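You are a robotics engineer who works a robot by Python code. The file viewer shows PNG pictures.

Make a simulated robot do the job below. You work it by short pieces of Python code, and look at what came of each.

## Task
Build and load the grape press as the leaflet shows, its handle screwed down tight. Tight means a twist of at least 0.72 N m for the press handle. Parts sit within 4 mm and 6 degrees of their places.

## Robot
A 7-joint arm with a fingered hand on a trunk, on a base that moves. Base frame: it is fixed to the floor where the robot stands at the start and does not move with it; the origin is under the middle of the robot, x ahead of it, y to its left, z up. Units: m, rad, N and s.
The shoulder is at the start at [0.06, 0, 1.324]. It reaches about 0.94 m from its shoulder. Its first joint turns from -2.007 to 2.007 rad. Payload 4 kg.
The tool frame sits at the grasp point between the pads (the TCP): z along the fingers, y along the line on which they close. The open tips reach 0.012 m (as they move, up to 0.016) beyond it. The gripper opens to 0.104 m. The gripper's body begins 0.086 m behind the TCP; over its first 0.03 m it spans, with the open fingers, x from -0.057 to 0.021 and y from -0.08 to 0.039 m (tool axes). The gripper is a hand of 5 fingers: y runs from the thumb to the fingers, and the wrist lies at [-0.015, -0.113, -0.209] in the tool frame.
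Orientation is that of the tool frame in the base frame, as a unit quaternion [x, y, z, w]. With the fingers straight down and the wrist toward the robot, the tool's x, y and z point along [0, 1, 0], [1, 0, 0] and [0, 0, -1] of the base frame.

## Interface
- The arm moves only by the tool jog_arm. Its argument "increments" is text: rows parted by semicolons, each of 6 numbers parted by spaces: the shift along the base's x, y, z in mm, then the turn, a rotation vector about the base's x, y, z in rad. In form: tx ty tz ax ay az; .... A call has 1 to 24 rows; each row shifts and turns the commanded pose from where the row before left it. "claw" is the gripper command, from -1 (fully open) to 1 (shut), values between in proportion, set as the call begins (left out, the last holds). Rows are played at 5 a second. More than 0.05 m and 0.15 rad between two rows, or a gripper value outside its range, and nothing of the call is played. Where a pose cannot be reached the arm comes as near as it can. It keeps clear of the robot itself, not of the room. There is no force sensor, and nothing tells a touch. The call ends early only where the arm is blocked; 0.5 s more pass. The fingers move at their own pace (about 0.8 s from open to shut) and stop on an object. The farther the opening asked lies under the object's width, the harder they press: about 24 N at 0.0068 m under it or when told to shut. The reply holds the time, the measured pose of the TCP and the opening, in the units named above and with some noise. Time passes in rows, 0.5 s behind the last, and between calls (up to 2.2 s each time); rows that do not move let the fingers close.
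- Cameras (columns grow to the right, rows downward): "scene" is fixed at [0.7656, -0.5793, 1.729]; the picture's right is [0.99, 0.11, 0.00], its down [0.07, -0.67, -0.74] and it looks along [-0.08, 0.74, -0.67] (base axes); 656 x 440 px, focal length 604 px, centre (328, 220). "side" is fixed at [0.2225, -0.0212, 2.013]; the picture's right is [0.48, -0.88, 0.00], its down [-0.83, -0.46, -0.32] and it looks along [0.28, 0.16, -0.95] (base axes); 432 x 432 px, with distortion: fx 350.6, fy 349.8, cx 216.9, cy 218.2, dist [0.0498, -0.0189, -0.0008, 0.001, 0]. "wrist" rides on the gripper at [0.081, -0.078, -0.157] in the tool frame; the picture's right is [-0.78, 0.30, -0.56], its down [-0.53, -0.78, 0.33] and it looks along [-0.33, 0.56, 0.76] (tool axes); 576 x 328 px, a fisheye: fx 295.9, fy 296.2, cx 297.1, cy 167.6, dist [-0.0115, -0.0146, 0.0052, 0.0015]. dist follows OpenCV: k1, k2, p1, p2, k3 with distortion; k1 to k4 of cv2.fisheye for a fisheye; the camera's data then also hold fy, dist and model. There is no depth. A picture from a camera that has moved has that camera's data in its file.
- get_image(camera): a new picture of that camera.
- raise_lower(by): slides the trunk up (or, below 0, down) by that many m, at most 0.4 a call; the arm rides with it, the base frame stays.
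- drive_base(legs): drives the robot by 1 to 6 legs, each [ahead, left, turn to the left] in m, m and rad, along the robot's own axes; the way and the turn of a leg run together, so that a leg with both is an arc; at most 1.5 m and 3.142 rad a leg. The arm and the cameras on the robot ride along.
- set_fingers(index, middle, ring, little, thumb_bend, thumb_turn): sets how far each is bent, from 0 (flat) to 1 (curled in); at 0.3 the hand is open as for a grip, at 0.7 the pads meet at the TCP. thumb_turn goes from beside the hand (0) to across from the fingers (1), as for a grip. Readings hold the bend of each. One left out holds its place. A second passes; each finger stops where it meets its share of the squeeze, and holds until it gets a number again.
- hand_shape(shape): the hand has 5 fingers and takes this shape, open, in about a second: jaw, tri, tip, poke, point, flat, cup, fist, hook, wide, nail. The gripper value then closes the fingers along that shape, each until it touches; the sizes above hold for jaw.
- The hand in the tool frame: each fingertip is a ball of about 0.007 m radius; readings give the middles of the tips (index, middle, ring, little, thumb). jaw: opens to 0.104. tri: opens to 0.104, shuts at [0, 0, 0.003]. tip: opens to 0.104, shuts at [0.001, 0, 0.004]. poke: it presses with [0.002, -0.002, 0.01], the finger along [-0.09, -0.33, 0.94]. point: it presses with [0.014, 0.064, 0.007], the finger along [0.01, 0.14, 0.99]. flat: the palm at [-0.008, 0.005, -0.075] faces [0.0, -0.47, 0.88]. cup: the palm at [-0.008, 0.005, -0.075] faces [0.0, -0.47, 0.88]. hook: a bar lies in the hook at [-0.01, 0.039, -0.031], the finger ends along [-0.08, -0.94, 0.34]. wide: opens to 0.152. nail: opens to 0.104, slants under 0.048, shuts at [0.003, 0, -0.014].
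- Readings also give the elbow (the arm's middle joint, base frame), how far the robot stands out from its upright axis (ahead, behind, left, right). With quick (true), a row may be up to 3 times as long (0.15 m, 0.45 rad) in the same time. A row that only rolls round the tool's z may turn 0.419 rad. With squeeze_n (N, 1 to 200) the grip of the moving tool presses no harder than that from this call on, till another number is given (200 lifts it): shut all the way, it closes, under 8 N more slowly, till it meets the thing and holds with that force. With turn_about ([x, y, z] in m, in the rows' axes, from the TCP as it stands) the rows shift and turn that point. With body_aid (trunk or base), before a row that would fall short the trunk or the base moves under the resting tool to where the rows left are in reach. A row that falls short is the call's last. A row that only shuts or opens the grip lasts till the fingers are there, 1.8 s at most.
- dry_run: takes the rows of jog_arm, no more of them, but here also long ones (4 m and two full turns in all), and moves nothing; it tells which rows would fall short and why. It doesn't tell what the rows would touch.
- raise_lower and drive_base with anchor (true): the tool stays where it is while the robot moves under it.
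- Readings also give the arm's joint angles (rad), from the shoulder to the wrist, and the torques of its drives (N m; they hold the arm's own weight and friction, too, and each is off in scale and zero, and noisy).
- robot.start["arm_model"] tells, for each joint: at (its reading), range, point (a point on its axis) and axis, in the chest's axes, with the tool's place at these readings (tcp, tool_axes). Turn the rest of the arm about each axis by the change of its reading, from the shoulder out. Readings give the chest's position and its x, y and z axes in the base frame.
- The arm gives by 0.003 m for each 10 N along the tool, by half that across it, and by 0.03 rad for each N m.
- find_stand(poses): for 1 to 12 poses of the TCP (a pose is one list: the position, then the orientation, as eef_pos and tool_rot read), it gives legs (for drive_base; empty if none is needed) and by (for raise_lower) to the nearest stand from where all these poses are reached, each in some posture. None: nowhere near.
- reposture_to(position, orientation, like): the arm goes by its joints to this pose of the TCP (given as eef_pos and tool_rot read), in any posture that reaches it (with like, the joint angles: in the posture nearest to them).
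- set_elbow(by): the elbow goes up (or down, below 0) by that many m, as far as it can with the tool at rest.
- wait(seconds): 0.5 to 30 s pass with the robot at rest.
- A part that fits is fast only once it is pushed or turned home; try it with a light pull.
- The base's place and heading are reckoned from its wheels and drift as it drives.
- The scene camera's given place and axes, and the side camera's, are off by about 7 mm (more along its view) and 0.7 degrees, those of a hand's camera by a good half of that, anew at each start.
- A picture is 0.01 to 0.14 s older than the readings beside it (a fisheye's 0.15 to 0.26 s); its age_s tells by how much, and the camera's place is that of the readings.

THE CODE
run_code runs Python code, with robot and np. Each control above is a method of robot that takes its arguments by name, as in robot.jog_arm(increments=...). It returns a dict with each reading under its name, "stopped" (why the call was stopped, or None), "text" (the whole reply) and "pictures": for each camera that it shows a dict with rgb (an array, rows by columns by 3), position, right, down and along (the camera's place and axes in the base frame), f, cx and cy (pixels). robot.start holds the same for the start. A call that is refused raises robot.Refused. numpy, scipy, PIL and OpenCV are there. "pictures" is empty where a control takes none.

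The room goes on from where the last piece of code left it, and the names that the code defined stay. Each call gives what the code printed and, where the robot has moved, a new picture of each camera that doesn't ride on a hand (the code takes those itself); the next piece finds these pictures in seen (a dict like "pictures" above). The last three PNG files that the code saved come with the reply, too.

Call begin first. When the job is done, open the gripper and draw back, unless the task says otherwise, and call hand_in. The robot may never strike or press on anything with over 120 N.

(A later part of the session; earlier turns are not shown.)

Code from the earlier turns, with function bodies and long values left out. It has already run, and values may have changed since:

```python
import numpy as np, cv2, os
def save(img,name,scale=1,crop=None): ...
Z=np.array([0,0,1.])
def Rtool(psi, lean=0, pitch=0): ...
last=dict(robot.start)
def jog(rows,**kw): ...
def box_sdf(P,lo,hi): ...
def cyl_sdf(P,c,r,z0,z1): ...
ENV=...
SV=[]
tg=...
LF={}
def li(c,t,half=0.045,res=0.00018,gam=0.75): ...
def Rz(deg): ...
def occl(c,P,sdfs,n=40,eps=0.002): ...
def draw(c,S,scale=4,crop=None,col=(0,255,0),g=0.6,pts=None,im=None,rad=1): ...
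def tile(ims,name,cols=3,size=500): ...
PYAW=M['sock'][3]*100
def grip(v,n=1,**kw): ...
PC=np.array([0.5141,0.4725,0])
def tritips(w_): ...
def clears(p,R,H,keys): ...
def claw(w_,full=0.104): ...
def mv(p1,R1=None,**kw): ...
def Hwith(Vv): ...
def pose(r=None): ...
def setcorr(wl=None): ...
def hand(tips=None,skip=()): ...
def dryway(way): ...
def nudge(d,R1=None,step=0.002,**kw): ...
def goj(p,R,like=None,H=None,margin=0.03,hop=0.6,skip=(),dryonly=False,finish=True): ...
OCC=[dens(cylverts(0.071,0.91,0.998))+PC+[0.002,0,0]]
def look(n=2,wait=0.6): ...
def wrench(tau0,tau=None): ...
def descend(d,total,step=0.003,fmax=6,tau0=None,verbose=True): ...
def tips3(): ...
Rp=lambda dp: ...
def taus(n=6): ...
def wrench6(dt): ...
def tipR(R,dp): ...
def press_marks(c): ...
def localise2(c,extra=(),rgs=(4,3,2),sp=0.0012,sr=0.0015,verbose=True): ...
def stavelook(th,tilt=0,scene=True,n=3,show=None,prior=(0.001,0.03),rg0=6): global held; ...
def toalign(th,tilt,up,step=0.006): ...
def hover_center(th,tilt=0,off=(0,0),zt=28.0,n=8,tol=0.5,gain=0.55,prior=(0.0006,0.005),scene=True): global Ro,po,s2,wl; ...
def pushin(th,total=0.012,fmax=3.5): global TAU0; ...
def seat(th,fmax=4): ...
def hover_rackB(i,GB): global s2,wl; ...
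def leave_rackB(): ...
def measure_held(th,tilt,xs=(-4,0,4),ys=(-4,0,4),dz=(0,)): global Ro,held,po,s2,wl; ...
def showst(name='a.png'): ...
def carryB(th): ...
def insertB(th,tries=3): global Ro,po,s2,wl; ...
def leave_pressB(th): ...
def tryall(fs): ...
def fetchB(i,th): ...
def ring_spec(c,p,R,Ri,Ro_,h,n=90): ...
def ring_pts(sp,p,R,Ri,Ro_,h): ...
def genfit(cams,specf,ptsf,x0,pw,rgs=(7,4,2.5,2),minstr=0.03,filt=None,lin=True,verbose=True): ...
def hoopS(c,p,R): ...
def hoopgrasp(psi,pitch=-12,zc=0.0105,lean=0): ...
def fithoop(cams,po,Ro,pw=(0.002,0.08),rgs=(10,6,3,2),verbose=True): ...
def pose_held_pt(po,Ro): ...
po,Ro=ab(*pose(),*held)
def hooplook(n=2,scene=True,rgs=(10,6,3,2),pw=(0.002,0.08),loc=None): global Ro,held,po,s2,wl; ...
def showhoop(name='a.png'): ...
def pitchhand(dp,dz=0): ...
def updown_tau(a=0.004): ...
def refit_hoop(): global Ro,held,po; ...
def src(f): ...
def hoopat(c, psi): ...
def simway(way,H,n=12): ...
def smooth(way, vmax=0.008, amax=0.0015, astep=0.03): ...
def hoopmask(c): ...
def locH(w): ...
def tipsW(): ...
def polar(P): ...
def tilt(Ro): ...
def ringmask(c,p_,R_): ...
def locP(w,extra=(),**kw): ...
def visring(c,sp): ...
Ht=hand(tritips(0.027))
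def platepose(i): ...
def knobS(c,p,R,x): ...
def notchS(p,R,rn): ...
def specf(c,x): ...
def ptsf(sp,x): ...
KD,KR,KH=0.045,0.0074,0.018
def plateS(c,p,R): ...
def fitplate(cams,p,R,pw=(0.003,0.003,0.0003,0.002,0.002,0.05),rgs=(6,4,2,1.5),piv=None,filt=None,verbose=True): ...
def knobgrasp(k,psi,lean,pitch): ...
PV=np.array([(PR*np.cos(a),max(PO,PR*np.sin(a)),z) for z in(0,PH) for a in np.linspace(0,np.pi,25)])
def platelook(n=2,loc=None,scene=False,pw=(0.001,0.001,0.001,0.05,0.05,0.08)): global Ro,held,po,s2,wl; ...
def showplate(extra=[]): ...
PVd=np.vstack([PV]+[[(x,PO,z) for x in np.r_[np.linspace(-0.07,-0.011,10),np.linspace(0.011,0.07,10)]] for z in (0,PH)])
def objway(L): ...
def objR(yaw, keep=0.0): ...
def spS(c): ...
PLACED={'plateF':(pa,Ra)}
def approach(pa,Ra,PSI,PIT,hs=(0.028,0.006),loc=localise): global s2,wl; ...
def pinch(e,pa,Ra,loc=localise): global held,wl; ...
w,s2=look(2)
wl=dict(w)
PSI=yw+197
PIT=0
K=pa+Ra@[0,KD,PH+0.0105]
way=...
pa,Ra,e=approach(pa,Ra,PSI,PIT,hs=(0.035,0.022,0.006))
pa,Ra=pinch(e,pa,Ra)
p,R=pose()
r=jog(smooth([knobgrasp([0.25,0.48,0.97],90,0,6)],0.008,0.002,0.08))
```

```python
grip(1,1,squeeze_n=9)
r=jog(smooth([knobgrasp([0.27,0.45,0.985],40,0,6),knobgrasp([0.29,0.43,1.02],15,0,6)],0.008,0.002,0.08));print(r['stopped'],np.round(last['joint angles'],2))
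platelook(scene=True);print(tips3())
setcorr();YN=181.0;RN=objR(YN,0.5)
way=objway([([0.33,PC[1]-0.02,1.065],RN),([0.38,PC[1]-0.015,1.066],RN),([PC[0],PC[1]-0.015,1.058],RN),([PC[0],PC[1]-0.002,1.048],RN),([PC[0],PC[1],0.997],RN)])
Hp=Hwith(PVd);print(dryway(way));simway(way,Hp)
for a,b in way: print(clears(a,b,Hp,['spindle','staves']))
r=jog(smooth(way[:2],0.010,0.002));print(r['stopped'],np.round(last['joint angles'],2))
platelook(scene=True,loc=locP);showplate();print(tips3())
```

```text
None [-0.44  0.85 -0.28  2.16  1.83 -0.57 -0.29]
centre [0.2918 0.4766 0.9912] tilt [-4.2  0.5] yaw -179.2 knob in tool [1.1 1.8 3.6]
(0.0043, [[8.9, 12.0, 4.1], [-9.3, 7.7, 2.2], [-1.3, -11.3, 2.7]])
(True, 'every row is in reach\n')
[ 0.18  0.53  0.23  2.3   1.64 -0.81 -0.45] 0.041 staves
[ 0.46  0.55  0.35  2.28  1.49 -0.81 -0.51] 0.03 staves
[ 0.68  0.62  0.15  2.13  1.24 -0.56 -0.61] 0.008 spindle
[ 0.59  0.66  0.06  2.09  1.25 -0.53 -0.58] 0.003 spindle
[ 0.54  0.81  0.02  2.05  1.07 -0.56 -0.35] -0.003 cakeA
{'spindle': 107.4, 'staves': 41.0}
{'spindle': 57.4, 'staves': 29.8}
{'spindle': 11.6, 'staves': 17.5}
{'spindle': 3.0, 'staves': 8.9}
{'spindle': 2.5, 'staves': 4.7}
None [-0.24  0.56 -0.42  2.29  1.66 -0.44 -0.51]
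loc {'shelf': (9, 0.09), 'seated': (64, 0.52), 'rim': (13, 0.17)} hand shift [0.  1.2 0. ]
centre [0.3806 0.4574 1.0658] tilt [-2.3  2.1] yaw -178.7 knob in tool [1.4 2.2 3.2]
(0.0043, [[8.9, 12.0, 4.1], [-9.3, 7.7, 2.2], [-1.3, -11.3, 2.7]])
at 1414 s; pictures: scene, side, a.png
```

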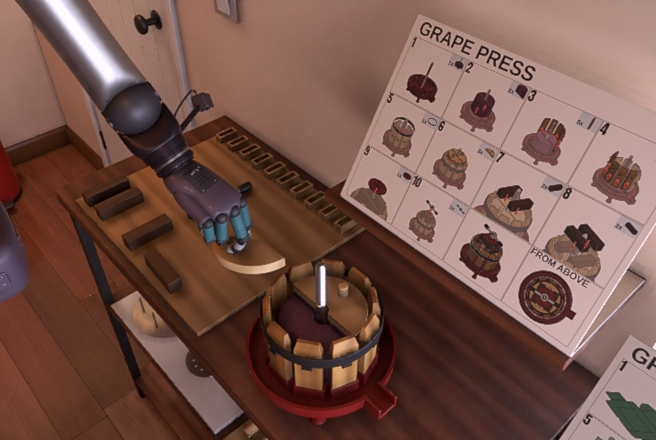

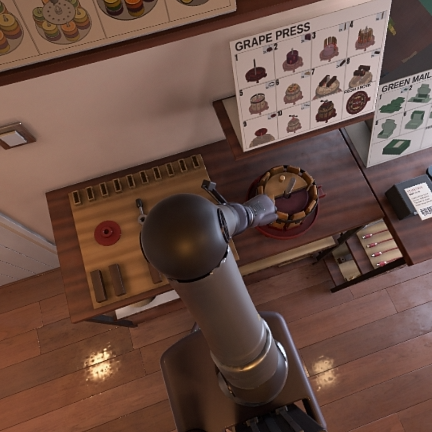

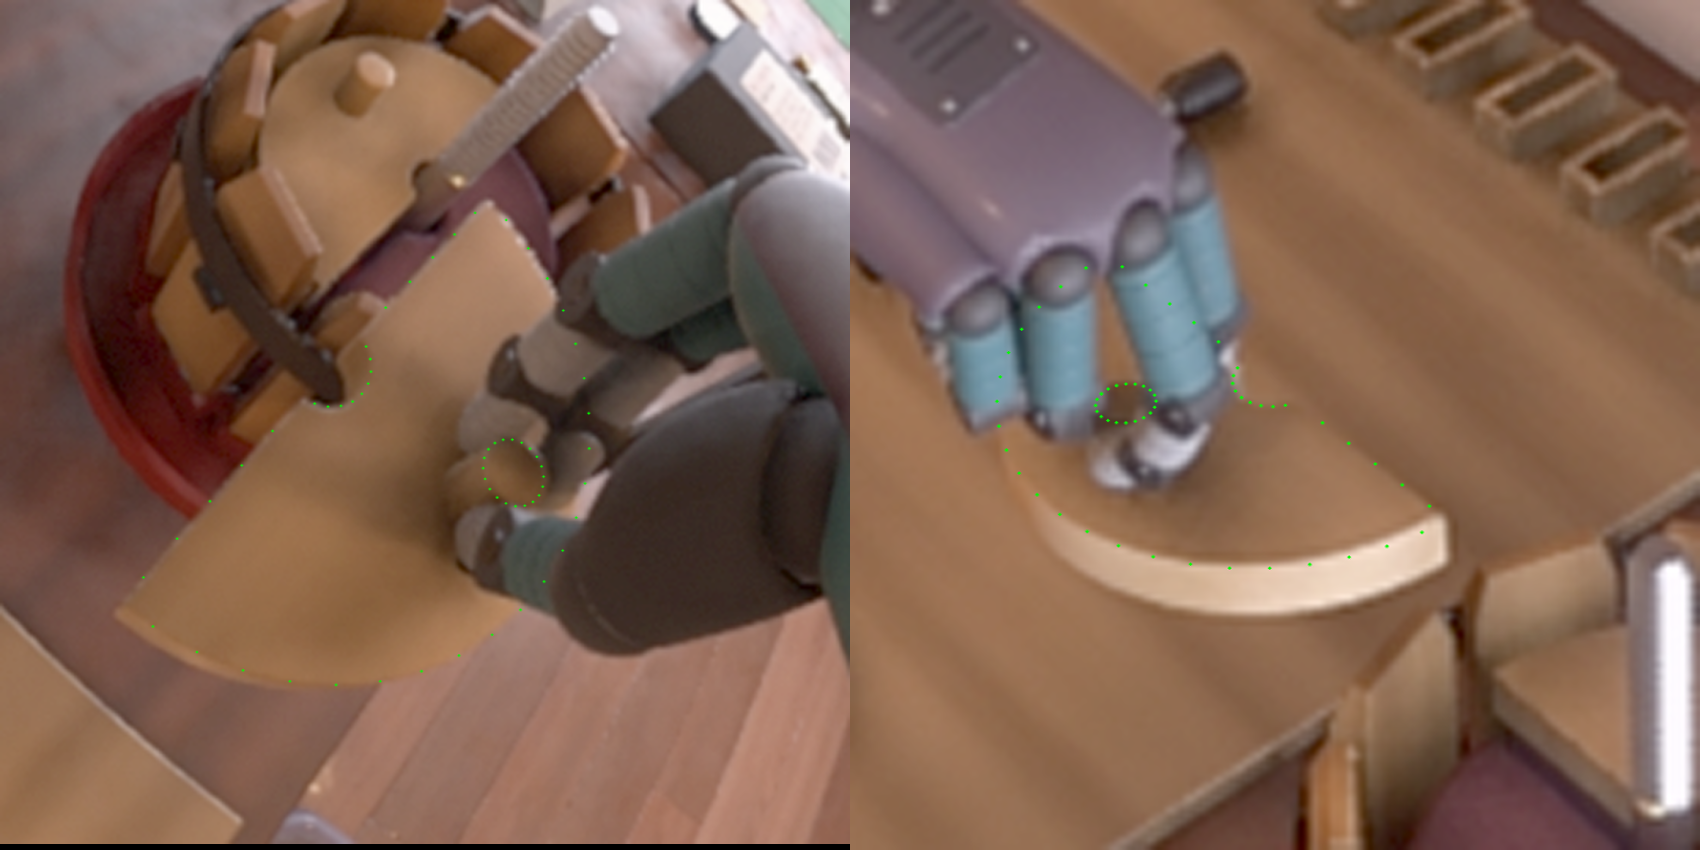

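```python
OCC.append(PV@PLACED['plateF'][1].T+PLACED['plateF'][0])
RN=objR(YN,0.3)
r=jog(smooth(objway([([PC[0],PC[1]-0.015,1.058],RN)]),0.010,0.002));print(r['stopped'],np.round(last['joint angles'],2))
platelook(scene=True,loc=locP)
RN=Rz(YN);r=jog(smooth(objway([([PC[0],PC[1]-0.002,1.050],RN),([PC[0],PC[1]-0.0012,1.044],RN)]),0.004,0.001));print(r['stopped'],np.round(last['joint angles'],2))
platelook(scene=True,loc=locP)
def showP(): tile([draw(wl,np.vstack([plateS(wl,po,Ro),plateS(wl,*PLACED['plateF']),spS(wl)]),4,(100,30,400,328)),draw(s2,np.vstack([plateS(s2,po,Ro),spS(s2)]),6,(240,220,400,380))],'a.png',2,850)
showP()
```

```text
None [ 0.18  0.65 -0.45  2.14  1.02 -0.24 -0.21]
loc {'shelf': (17, 0.18), 'seated': (58, 0.46), 'rim': (49, 0.09)} hand shift [0.4 1.4 0.5]
centre [0.5145 0.457  1.0575] tilt [-1.   2.4] yaw -178.5 knob in tool [1.6 2.9 3. ]
None [ 0.27  0.69 -0.34  2.12  0.93 -0.29 -0.1 ]
loc {'shelf': (18, 0.13), 'seated': (68, 0.39), 'rim': (36, 0.11)} hand shift [ 0.4 -0.1  1.2]
centre [0.5149 0.4719 1.0448] tilt [-0.3 -1.3] yaw -178.9 knob in tool [1.3 2.7 3.6]
at 1422 s; pictures: scene, side, a.png
```

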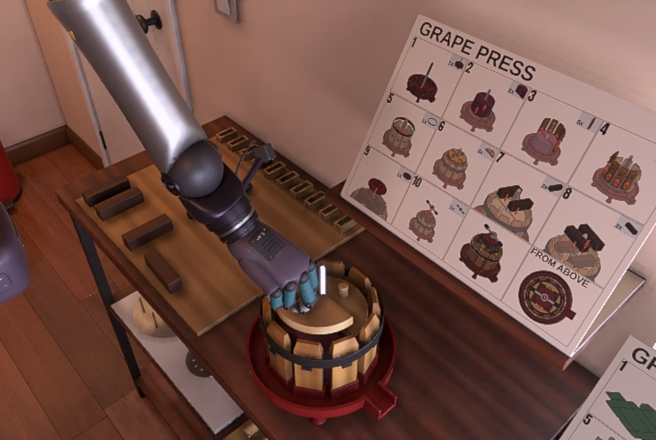

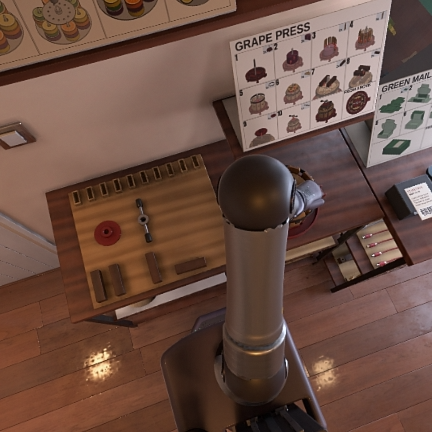

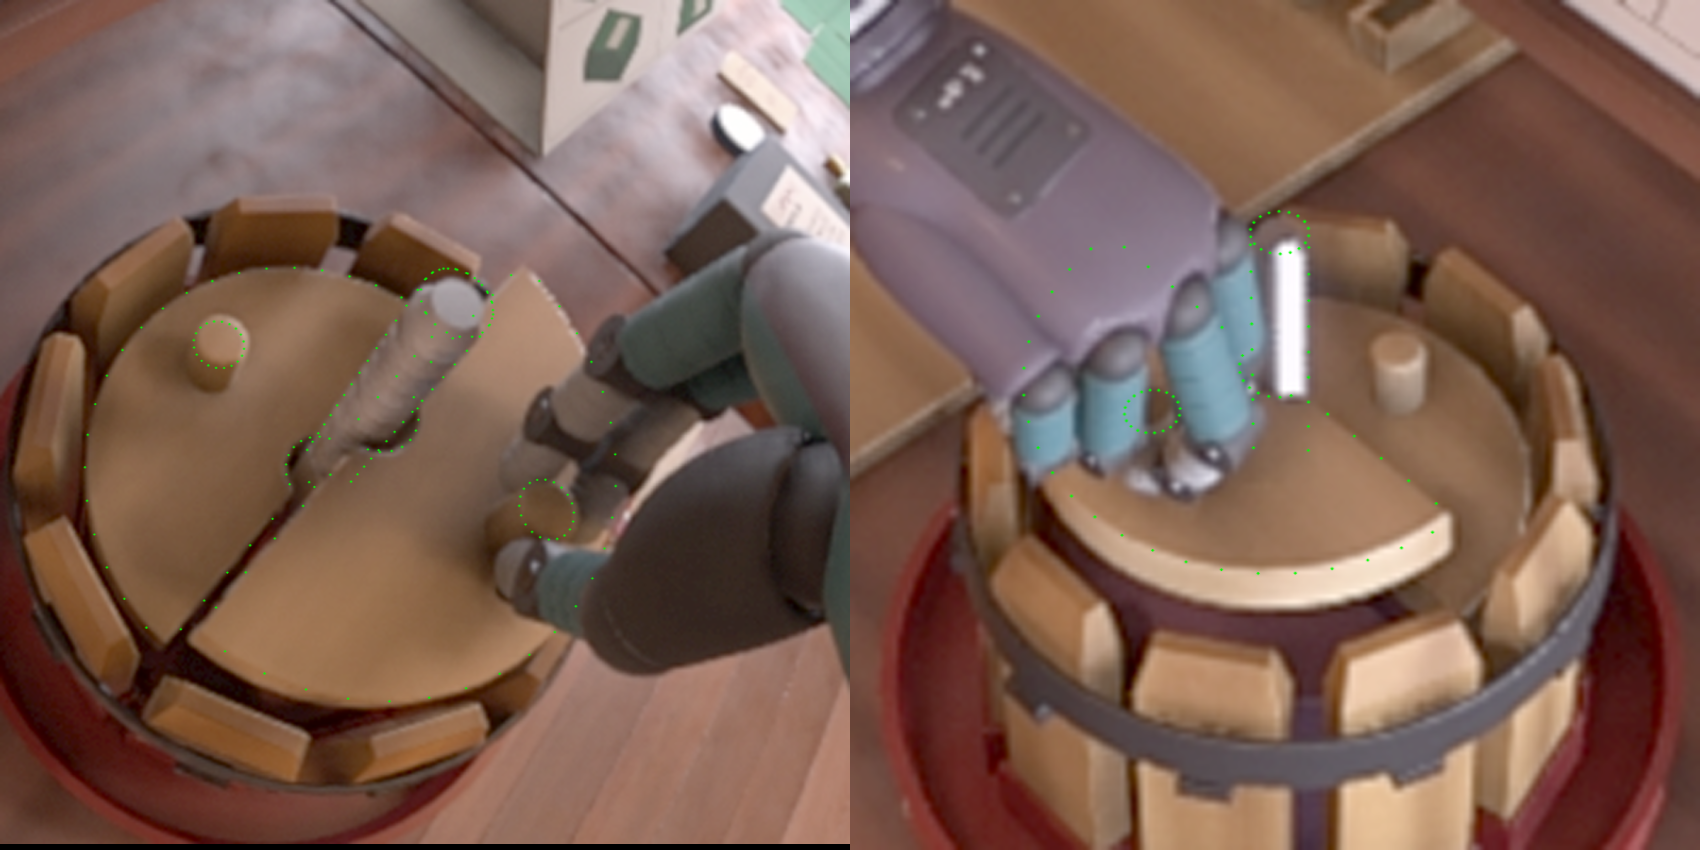

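```python
def stepto(z,off=(0,-0.001),g=0.6):
    p,R=pose();e=np.r_[(PC[:2]+off-po[:2])*g,z-po[2]];r=jog(smooth([(p+e,R)],0.004,0.0015))
    if r['stopped']: print(r['text'])
stepto(1.019);platelook(scene=True,loc=locP)
tau0,sd=taus(2)
stepto(1.004);print(wrench(tau0).round(1));platelook(scene=True,loc=locP);showP();print(np.round(last['joint angles'],2))
```

```text
loc {'shelf': (10, 0.1), 'seated': (83, 0.51), 'rim': (33, 0.14)} hand shift [0.2 1.7 0.6]
centre [0.5143 0.471  1.019 ] tilt [-0.1 -2.8] yaw -178.7 knob in tool [0.9 2.7 4.3]
[-0.1  0.1  0.1]
loc {'shelf': (7, 0.02), 'seated': (78, 0.59), 'rim': (33, 0.12)} hand shift [1.3 1.4 0.9]
centre [0.5147 0.471  1.0033] tilt [-0.3 -2. ] yaw -178.5 knob in tool [0.6 3.2 5.5]
[ 0.37  0.8  -0.22  2.1   0.8  -0.4   0.03]
at 1428 s; pictures: scene, side, a.png
```

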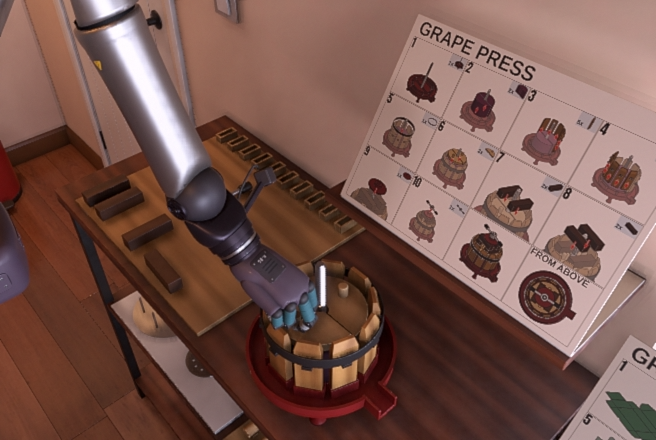

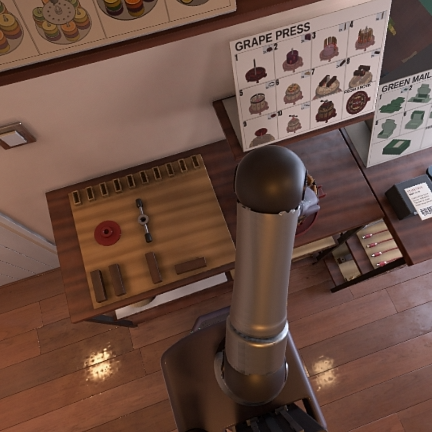

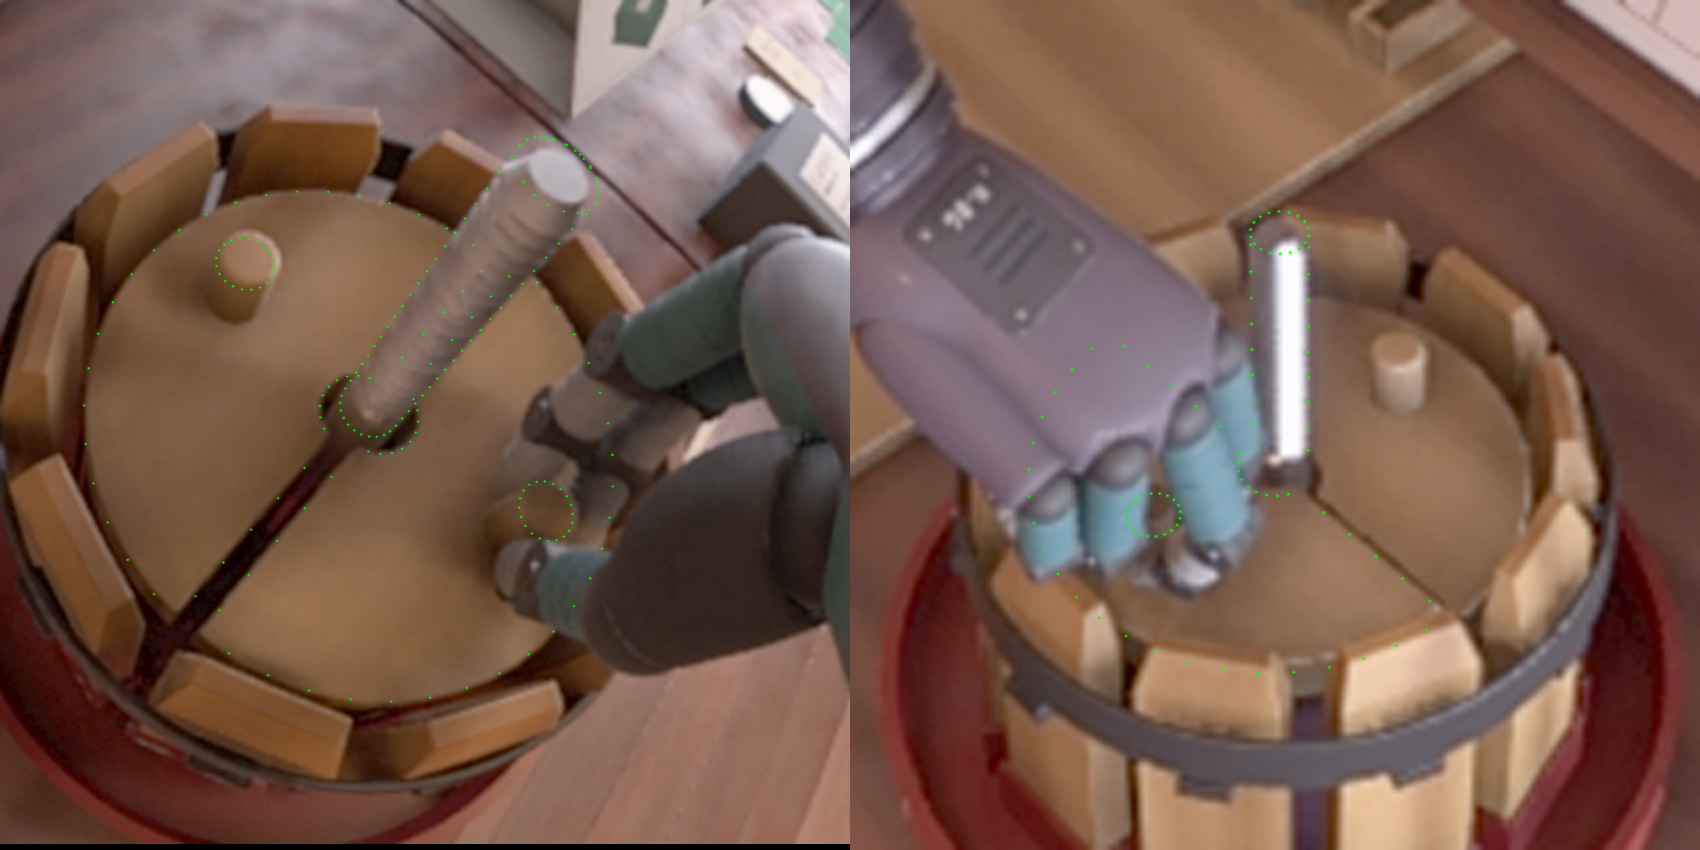

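```python
p,R=pose();print(clears(p-Z*0.008,R,hand(),['staves','spindle']),clears(p-Z*0.008,R,hand(tritips(0.021)),['staves','spindle']))
nudge([0,0.0008,-0.002]);tau0,sd=taus(2)
d,F=descend((0,0,-1),0.009,0.0015,2.8,tau0)
platelook(scene=True,loc=locP);showP();print(tips3())
```

```text
{'staves': 8.5, 'spindle': 23.2} {'staves': 6.1, 'spindle': 24.6}
[(np.float64(0.9), [-1.2, -0.8, 1.9]), (np.float64(2.9), [0.1, -0.2, 0.0]), (np.float64(3.4), [-0.1, -0.6, 1.0]), (np.float64(4.1), [0.6, -0.3, 1.5]), (np.float64(4.0), [-0.3, -1.5, 7.3])]
loc {'shelf': (5, 0.1), 'seated': (79, 0.55), 'rim': (31, 0.13)} hand shift [ 1.1  1.6 -0.3]
centre [0.5156 0.4715 0.9952] tilt [ 0. -1.] yaw 179.1 knob in tool [0.7 3.  4.8]
(0.0054, [[8.9, 12.0, 4.1], [-8.2, 7.7, 2.7], [-0.7, -10.6, 2.9]])
at 1433 s; pictures: scene, side, a.png
```

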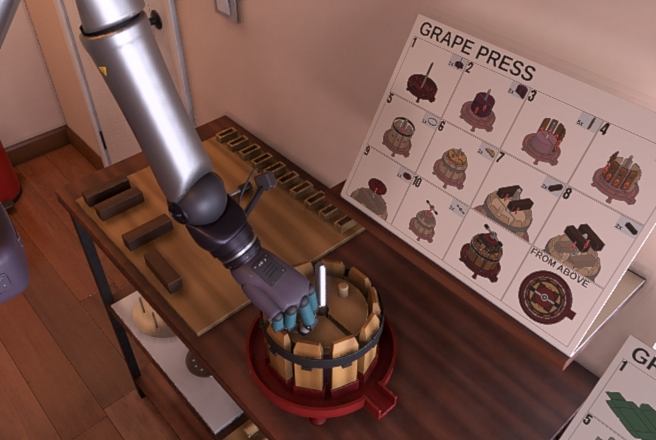

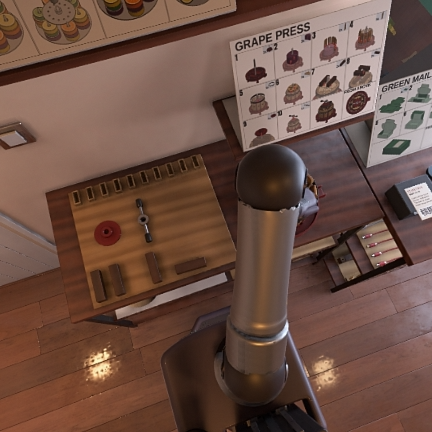

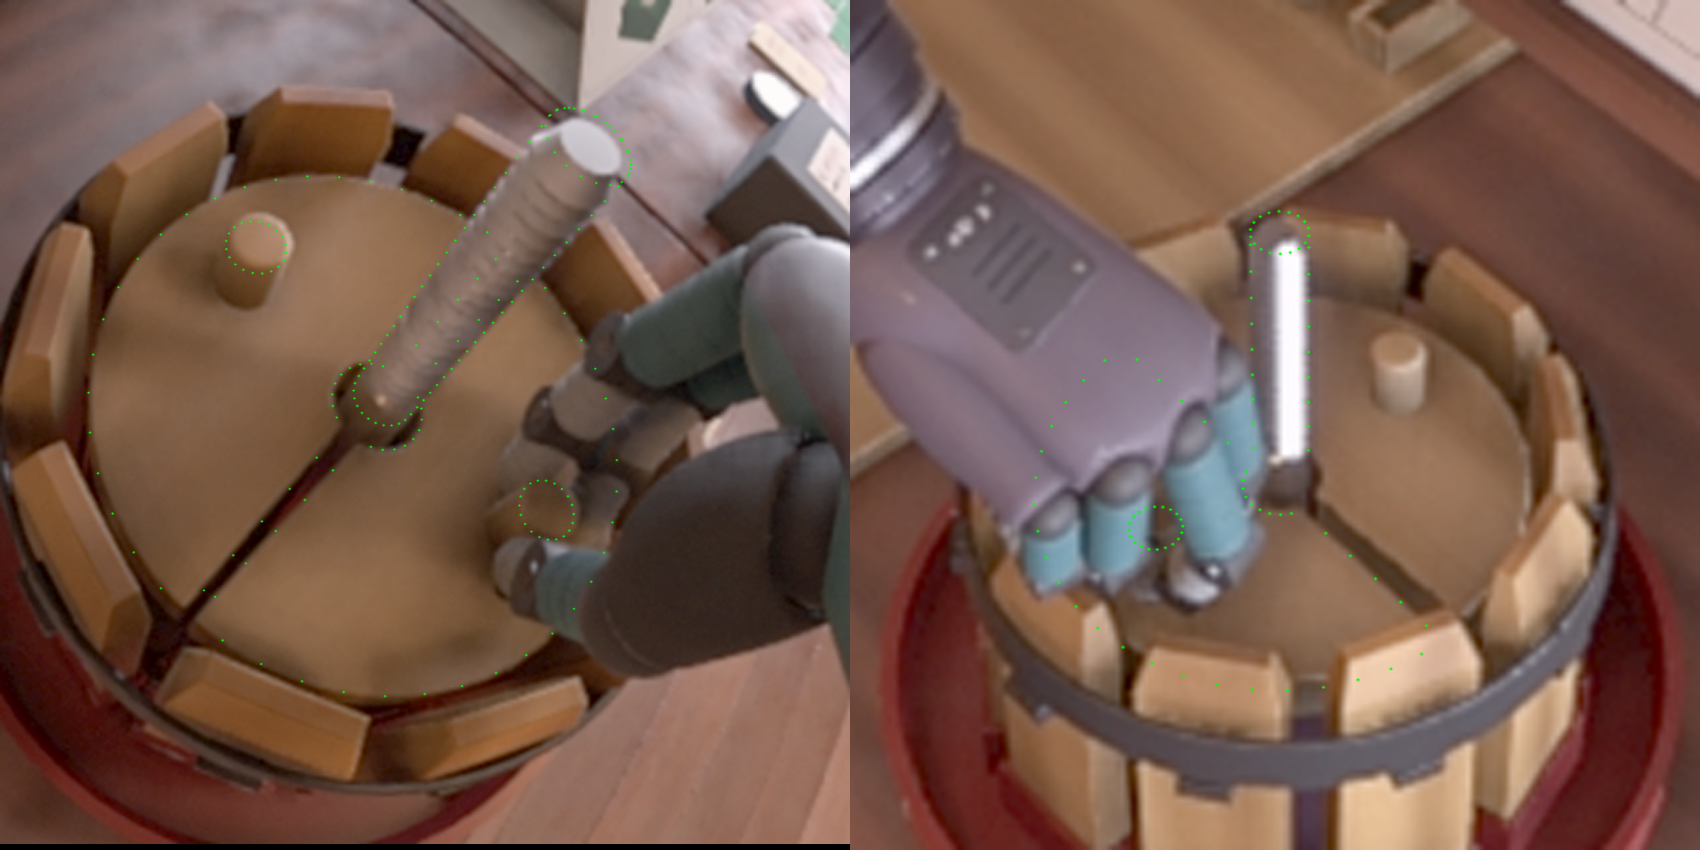

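```python
nudge([0,0,0.0013]);grip(1,2,squeeze_n=3);grip(claw(0.022),3,squeeze_n=8);print(tips3())
p,R=pose();jog(smooth([(p+[0,0,0.025],R),(p+[0,-0.004,0.05],R)],0.005,0.0015))
OCC.append(PV@Ro.T+po)
w,s2=look(3);wl=locP(w);setcorr(wl)
spf=lambda c,S,sp:~occl(c,S[:,:3]+Z*0.001,[ENV['spindle'],ENV['staves']],60,0.001)
pa,Ra=fitplate([wl,s2],np.r_[po[:2],0.996],Rz(179.5),pw=(0.003,0.003,0.002,0.01,0.01,0.05),filt=spf);PLACED['plateN']=(pa,Ra)
PLACED['plateF']=fitplate([wl,s2],*PLACED['plateF'],pw=(0.003,0.003,0.002,0.01,0.01,0.05),filt=spf)
for k,(a,b) in PLACED.items(): print(k,((a-PC)[:2]*1000).round(1),a[2].round(4),tilt(b),np.degrees(np.arctan2(b[1,0],b[0,0])).round(1))
po,Ro=pa,Ra;showP()
```

```text
(0.0209, [[9.4, 18.6, 4.6], [-8.5, 19.5, 3.8], [-0.9, -19.4, 3.5]])
loc {'shelf': (18, 0.11), 'seated': (62, 0.32), 'rim': (39, 0.14)} hand shift [0.  0.6 0.6]
fit [(42, 0.3), (18, 0.2)]
fit [(44, 0.23), (27, 0.28)]
plateF [1.5 0.2] 0.9968 [-0.3  0.7] 0.5
plateN [ 0.5 -0.9] 0.9961 [1.  0.2] 179.7
at 1440 s; pictures: scene, side, a.png
```

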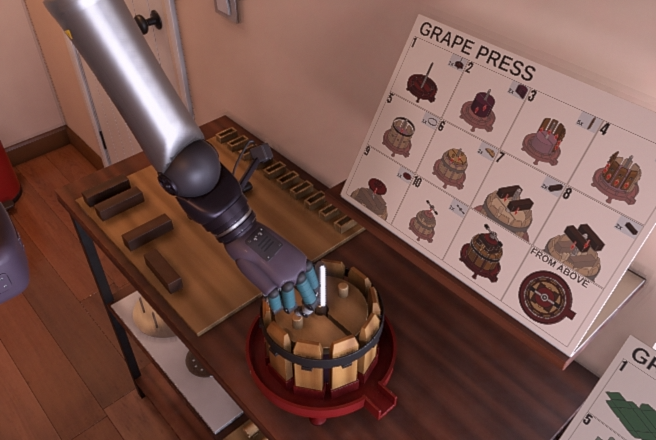

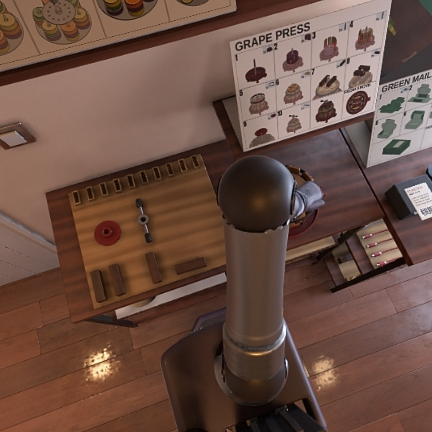

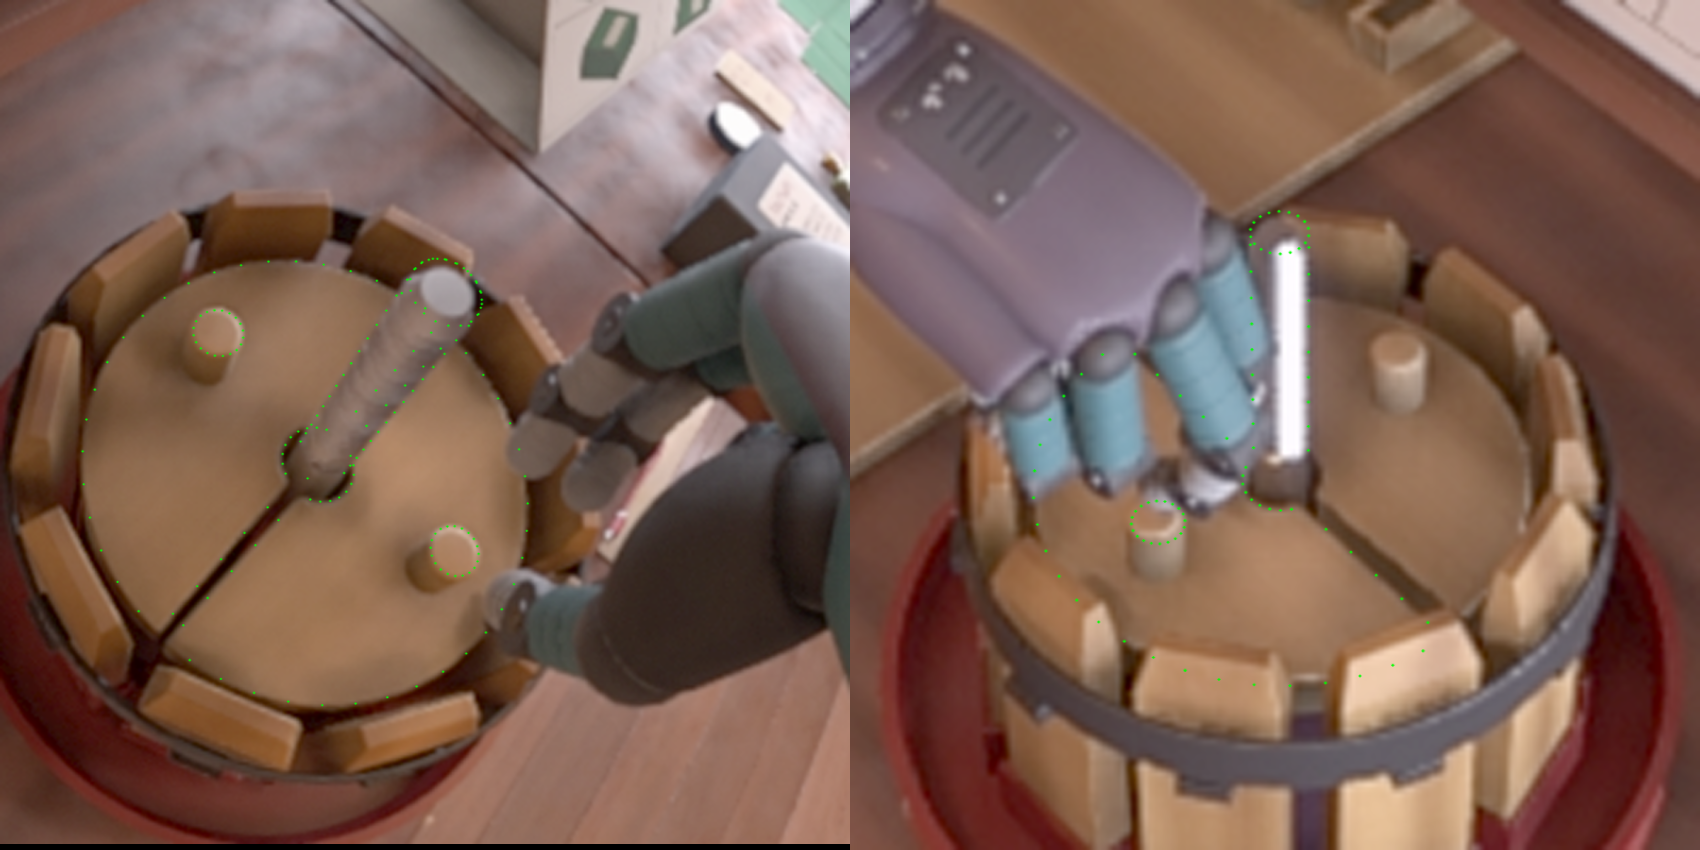

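```python
import os,linecache
print([ (f,os.path.getsize(f)) for f in os.listdir('.') if not f.startswith('.')][:60])
g=globals()
print([k for k,v in g.items() if isinstance(v,dict) and 'rgb' in v])
print([(k,len(v)) for k,v in g.items() if isinstance(v,(list,tuple)) and len(v) and isinstance(v[0],dict) and 'rgb' in v[0]])
print([(k,v.shape) for k,v in g.items() if isinstance(v,np.ndarray) and v.ndim==3 and v.shape[0]>200])
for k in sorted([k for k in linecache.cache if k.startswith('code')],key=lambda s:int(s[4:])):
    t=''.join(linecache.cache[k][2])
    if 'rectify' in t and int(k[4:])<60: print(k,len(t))
```

```text
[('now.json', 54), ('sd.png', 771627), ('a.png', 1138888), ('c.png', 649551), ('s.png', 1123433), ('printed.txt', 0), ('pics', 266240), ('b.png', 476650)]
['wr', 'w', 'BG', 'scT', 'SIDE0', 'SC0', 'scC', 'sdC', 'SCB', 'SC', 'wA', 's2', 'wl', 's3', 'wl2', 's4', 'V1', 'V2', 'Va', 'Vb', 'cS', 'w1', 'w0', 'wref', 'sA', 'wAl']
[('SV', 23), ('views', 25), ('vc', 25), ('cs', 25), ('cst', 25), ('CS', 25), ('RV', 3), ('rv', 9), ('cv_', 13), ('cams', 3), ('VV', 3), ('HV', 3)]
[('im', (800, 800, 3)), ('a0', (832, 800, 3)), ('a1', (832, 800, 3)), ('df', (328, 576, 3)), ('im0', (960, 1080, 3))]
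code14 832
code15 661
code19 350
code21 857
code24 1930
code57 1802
at 1440 s; pictures: none, as the robot has not moved
```

```python
TOPV=li(LF['above'],tg['above']+[-0.01,0.002,0.004],0.035,0.00005,0.55)
save(TOPV,'a.png')
tile([li(LF['7'],tg['7'],0.04,0.0001),li(LF['fin'],tg['8'],0.04,0.0001),li(LF['fin'],tg['fin']+[-0.01,0.004,0.007],0.04,0.0001,0.55),li(SV[6],tg['9'],0.04,0.0001)],'b.png',2,790)
```

```text
at 1440 s; pictures: a.png, b.png
```

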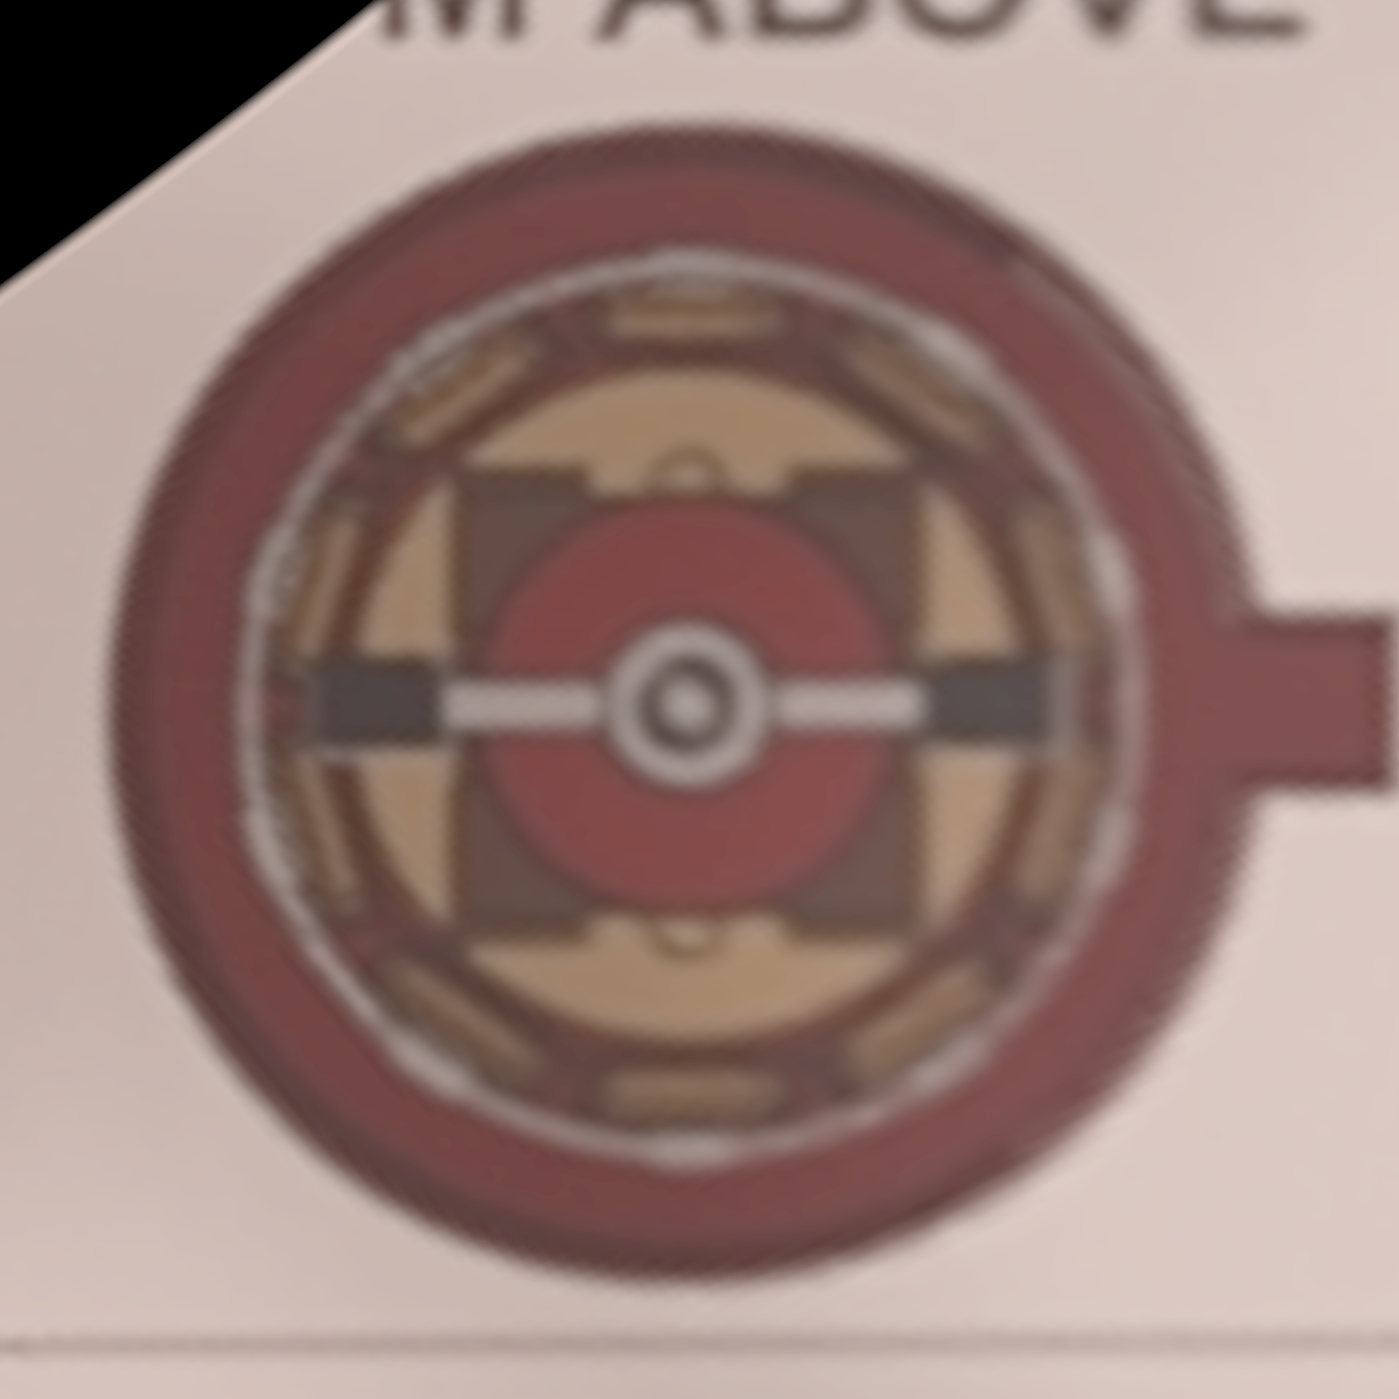

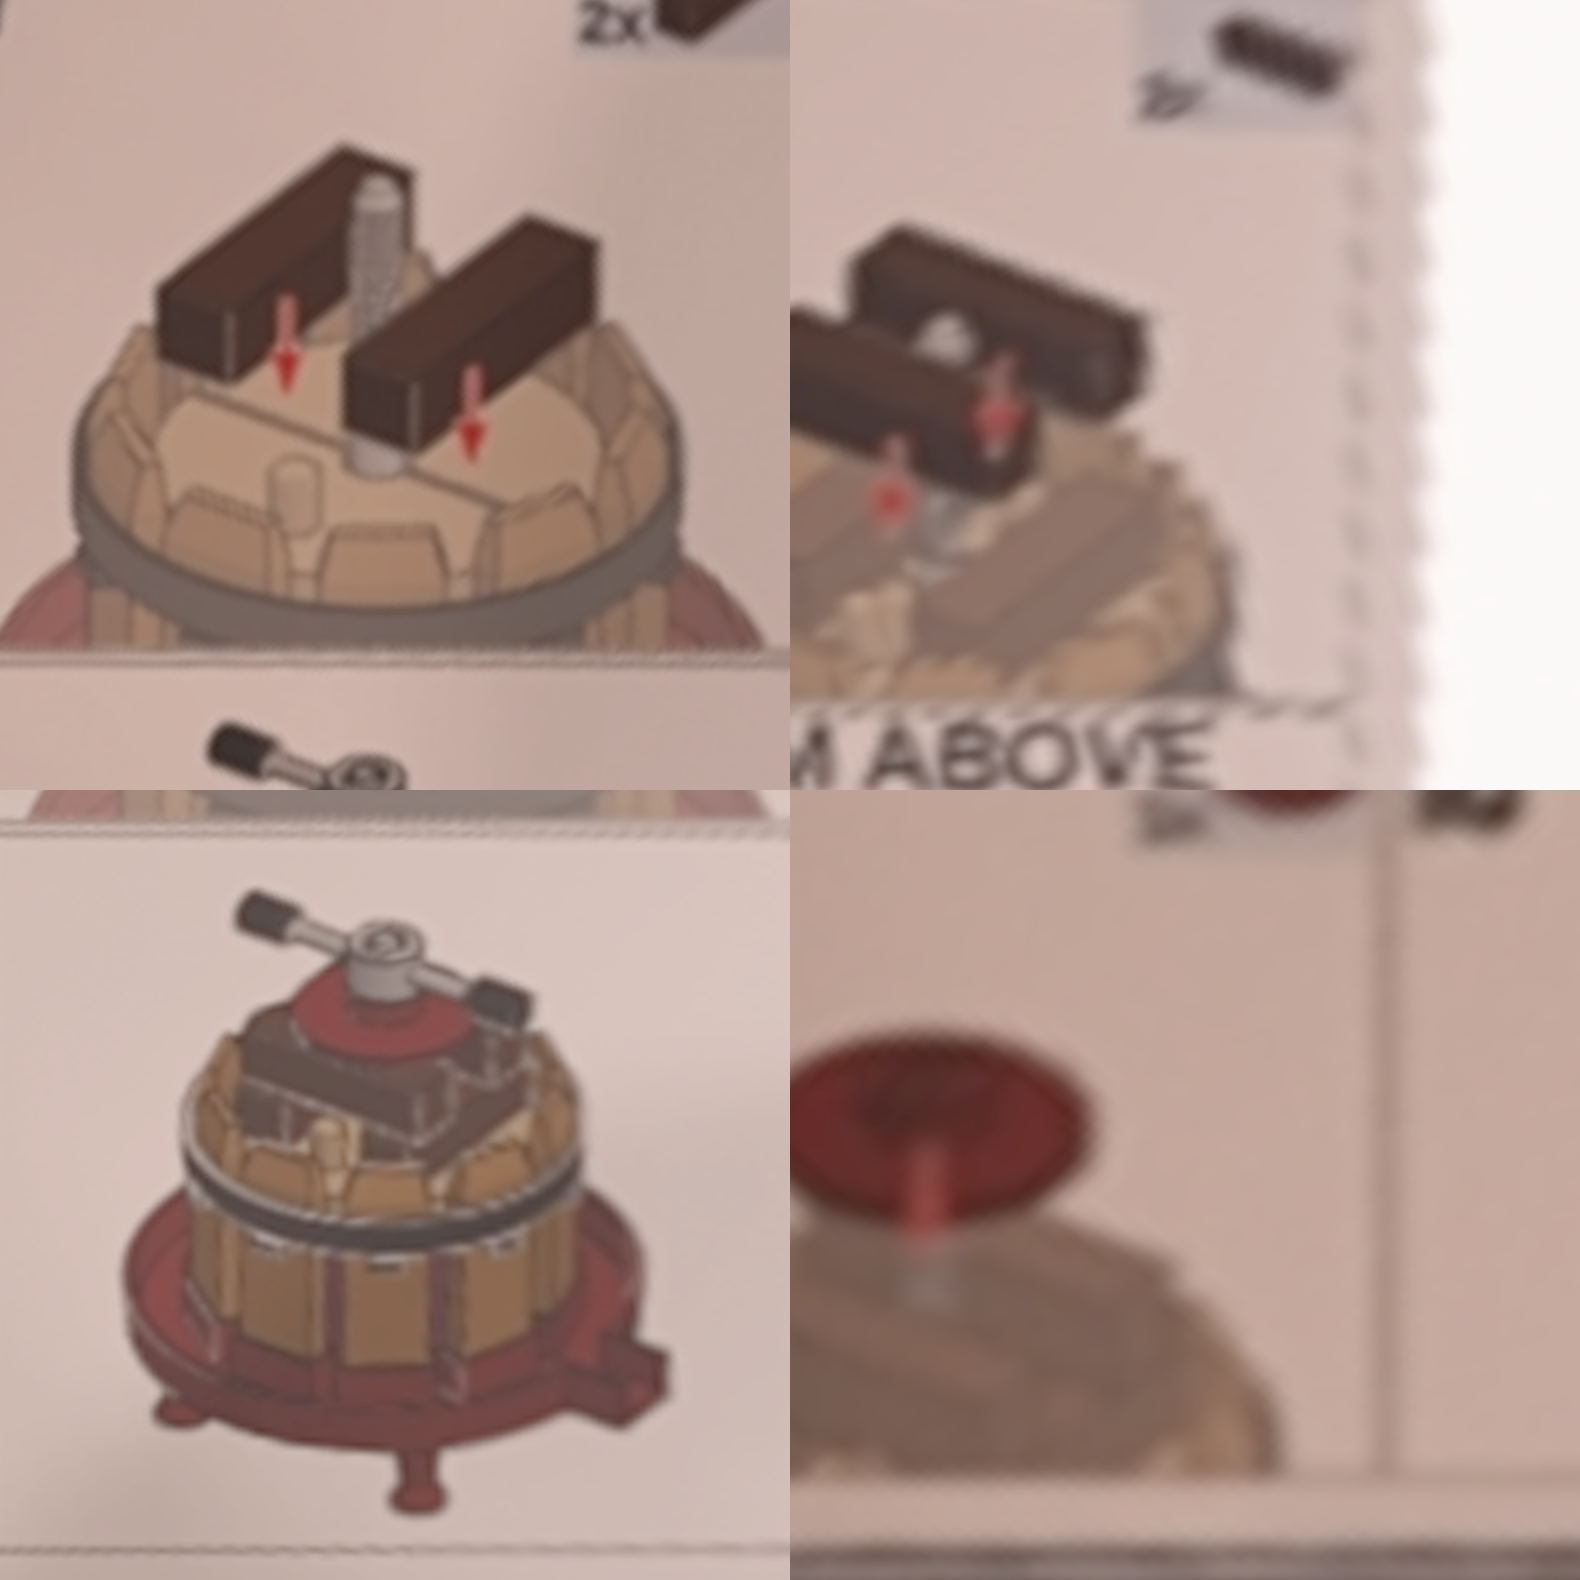

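```python
BL,BW,BH=0.0999,0.0288,0.027;ZPL=1.0133
OCC[-1]=PV@PLACED['plateN'][1].T+PLACED['plateN'][0]
KNB=[a+b@[0,KD,0] for a,b in (PLACED['plateF'],PLACED['plateN'])]
ENV['plates']=lambda P:cyl_sdf(P,PC,0.0715,0.99,ZPL)
ENV['knobs']=lambda P:np.minimum(*[cyl_sdf(P,k,0.0076,1.0,ZPL+0.018) for k in KNB])
BV=np.array([(x,y,z) for x in(-BL/2,BL/2) for y in(-BW/2,BW/2) for z in(0,BH)])
BVd=np.array([(x,y,z) for x in np.linspace(-BL/2,BL/2,21) for y in(-BW/2,BW/2) for z in(0,BH)])
def blocksdf(P,p,R): return box_sdf((P-p)@R,(-BL/2,-BW/2,0),(BL/2,BW/2,BH))
def blockgrasp(c,psi,off,lean,pitch,dep):
    # c: bottom centre of block; off: pinch offset along tool -x; dep: pinch depth under the top
    R=Rtool(psi,lean,pitch);return np.array(c)-Rtool(psi)[:,0]*off+Z*(BH-dep)-R@[0,0,0.004],R
TB={'R':PC+Rz(PYAW)@[0.0348,0,0]+Z*ZPL,'L':PC+Rz(PYAW)@[-0.0348,0,0]+Z*ZPL,'F':PC+Rz(PYAW)@[0,0.030,0]+Z*(ZPL+BH),'N':PC+Rz(PYAW)@[0,-0.030,0]+Z*(ZPL+BH)}
Hc,Ho=hand(tritips(BW-0.002)),hand(tritips(BW+0.006))
import itertools
for nm,psis in (('R',(0,180)),('L',(180,0))):
  for psi in psis:
    res=[]
    for off,lean,pitch in itertools.product((-0.028,-0.024,-0.02,-0.016,0.016,0.02,0.024,0.028),(-30,-20,-10,0,10,20,30),(-10,0,8)):
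        ph,Rh=blockgrasp(TB[nm],psi,off,lean,pitch,0.009)
        d=clears(ph,Rh,Ho,['spindle','knobs','shelf','leaflet']);dm=min(d['spindle'],d['knobs'],d['shelf']-15,d['leaflet']-15)
        if dm>2:
            d.update(clears(ph,Rh,Ho,['staves']));res.append((min(dm,d['staves']),off,lean,pitch,d))
    res.sort(key=lambda a:-a[0]);print(nm,psi)
    for r_ in res[:6]: print('  ',r_[1:4],r_[4])
```

```text
R 0
   (0.02, -10, 8) {'spindle': 5.1, 'knobs': 11.3, 'shelf': 112.2, 'leaflet': 108.8, 'staves': -2.1}
   (0.024, -10, 8) {'spindle': 8.9, 'knobs': 7.7, 'shelf': 114.9, 'leaflet': 112.2, 'staves': -3.0}
   (-0.02, 0, 0) {'spindle': 3.1, 'knobs': 10.7, 'shelf': 83.2, 'leaflet': 50.0, 'staves': -3.4}
   (0.02, -20, 8) {'spindle': 5.3, 'knobs': 10.0, 'shelf': 136.3, 'leaflet': 138.5, 'staves': -3.4}
   (0.028, -10, 8) {'spindle': 12.8, 'knobs': 4.0, 'shelf': 117.5, 'leaflet': 115.7, 'staves': -3.8}
   (0.028, -30, 8) {'spindle': 12.2, 'knobs': 2.1, 'shelf': 144.8, 'leaflet': 155.6, 'staves': -4.3}
R 180
L 180
   (-0.016, 10, 8) {'spindle': 2.3, 'knobs': 14.0, 'shelf': 96.0, 'leaflet': 101.3, 'staves': -0.6}
   (-0.02, 10, 8) {'spindle': 3.7, 'knobs': 10.4, 'shelf': 100.0, 'leaflet': 105.3, 'staves': -1.7}
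   (-0.016, 20, 8) {'spindle': 2.9, 'knobs': 12.6, 'shelf': 108.1, 'leaflet': 113.3, 'staves': -1.8}
   (0.02, -10, 8) {'spindle': 5.1, 'knobs': 11.0, 'shelf': 34.3, 'leaflet': 38.3, 'staves': -2.1}
   (-0.024, 10, 8) {'spindle': 3.0, 'knobs': 6.8, 'shelf': 104.0, 'leaflet': 109.3, 'staves': -2.6}
   (-0.02, 20, 8) {'spindle': 4.3, 'knobs': 9.0, 'shelf': 112.1, 'leaflet': 117.3, 'staves': -3.0}
L 0
at 1440 s; pictures: none, as the robot has not moved
```

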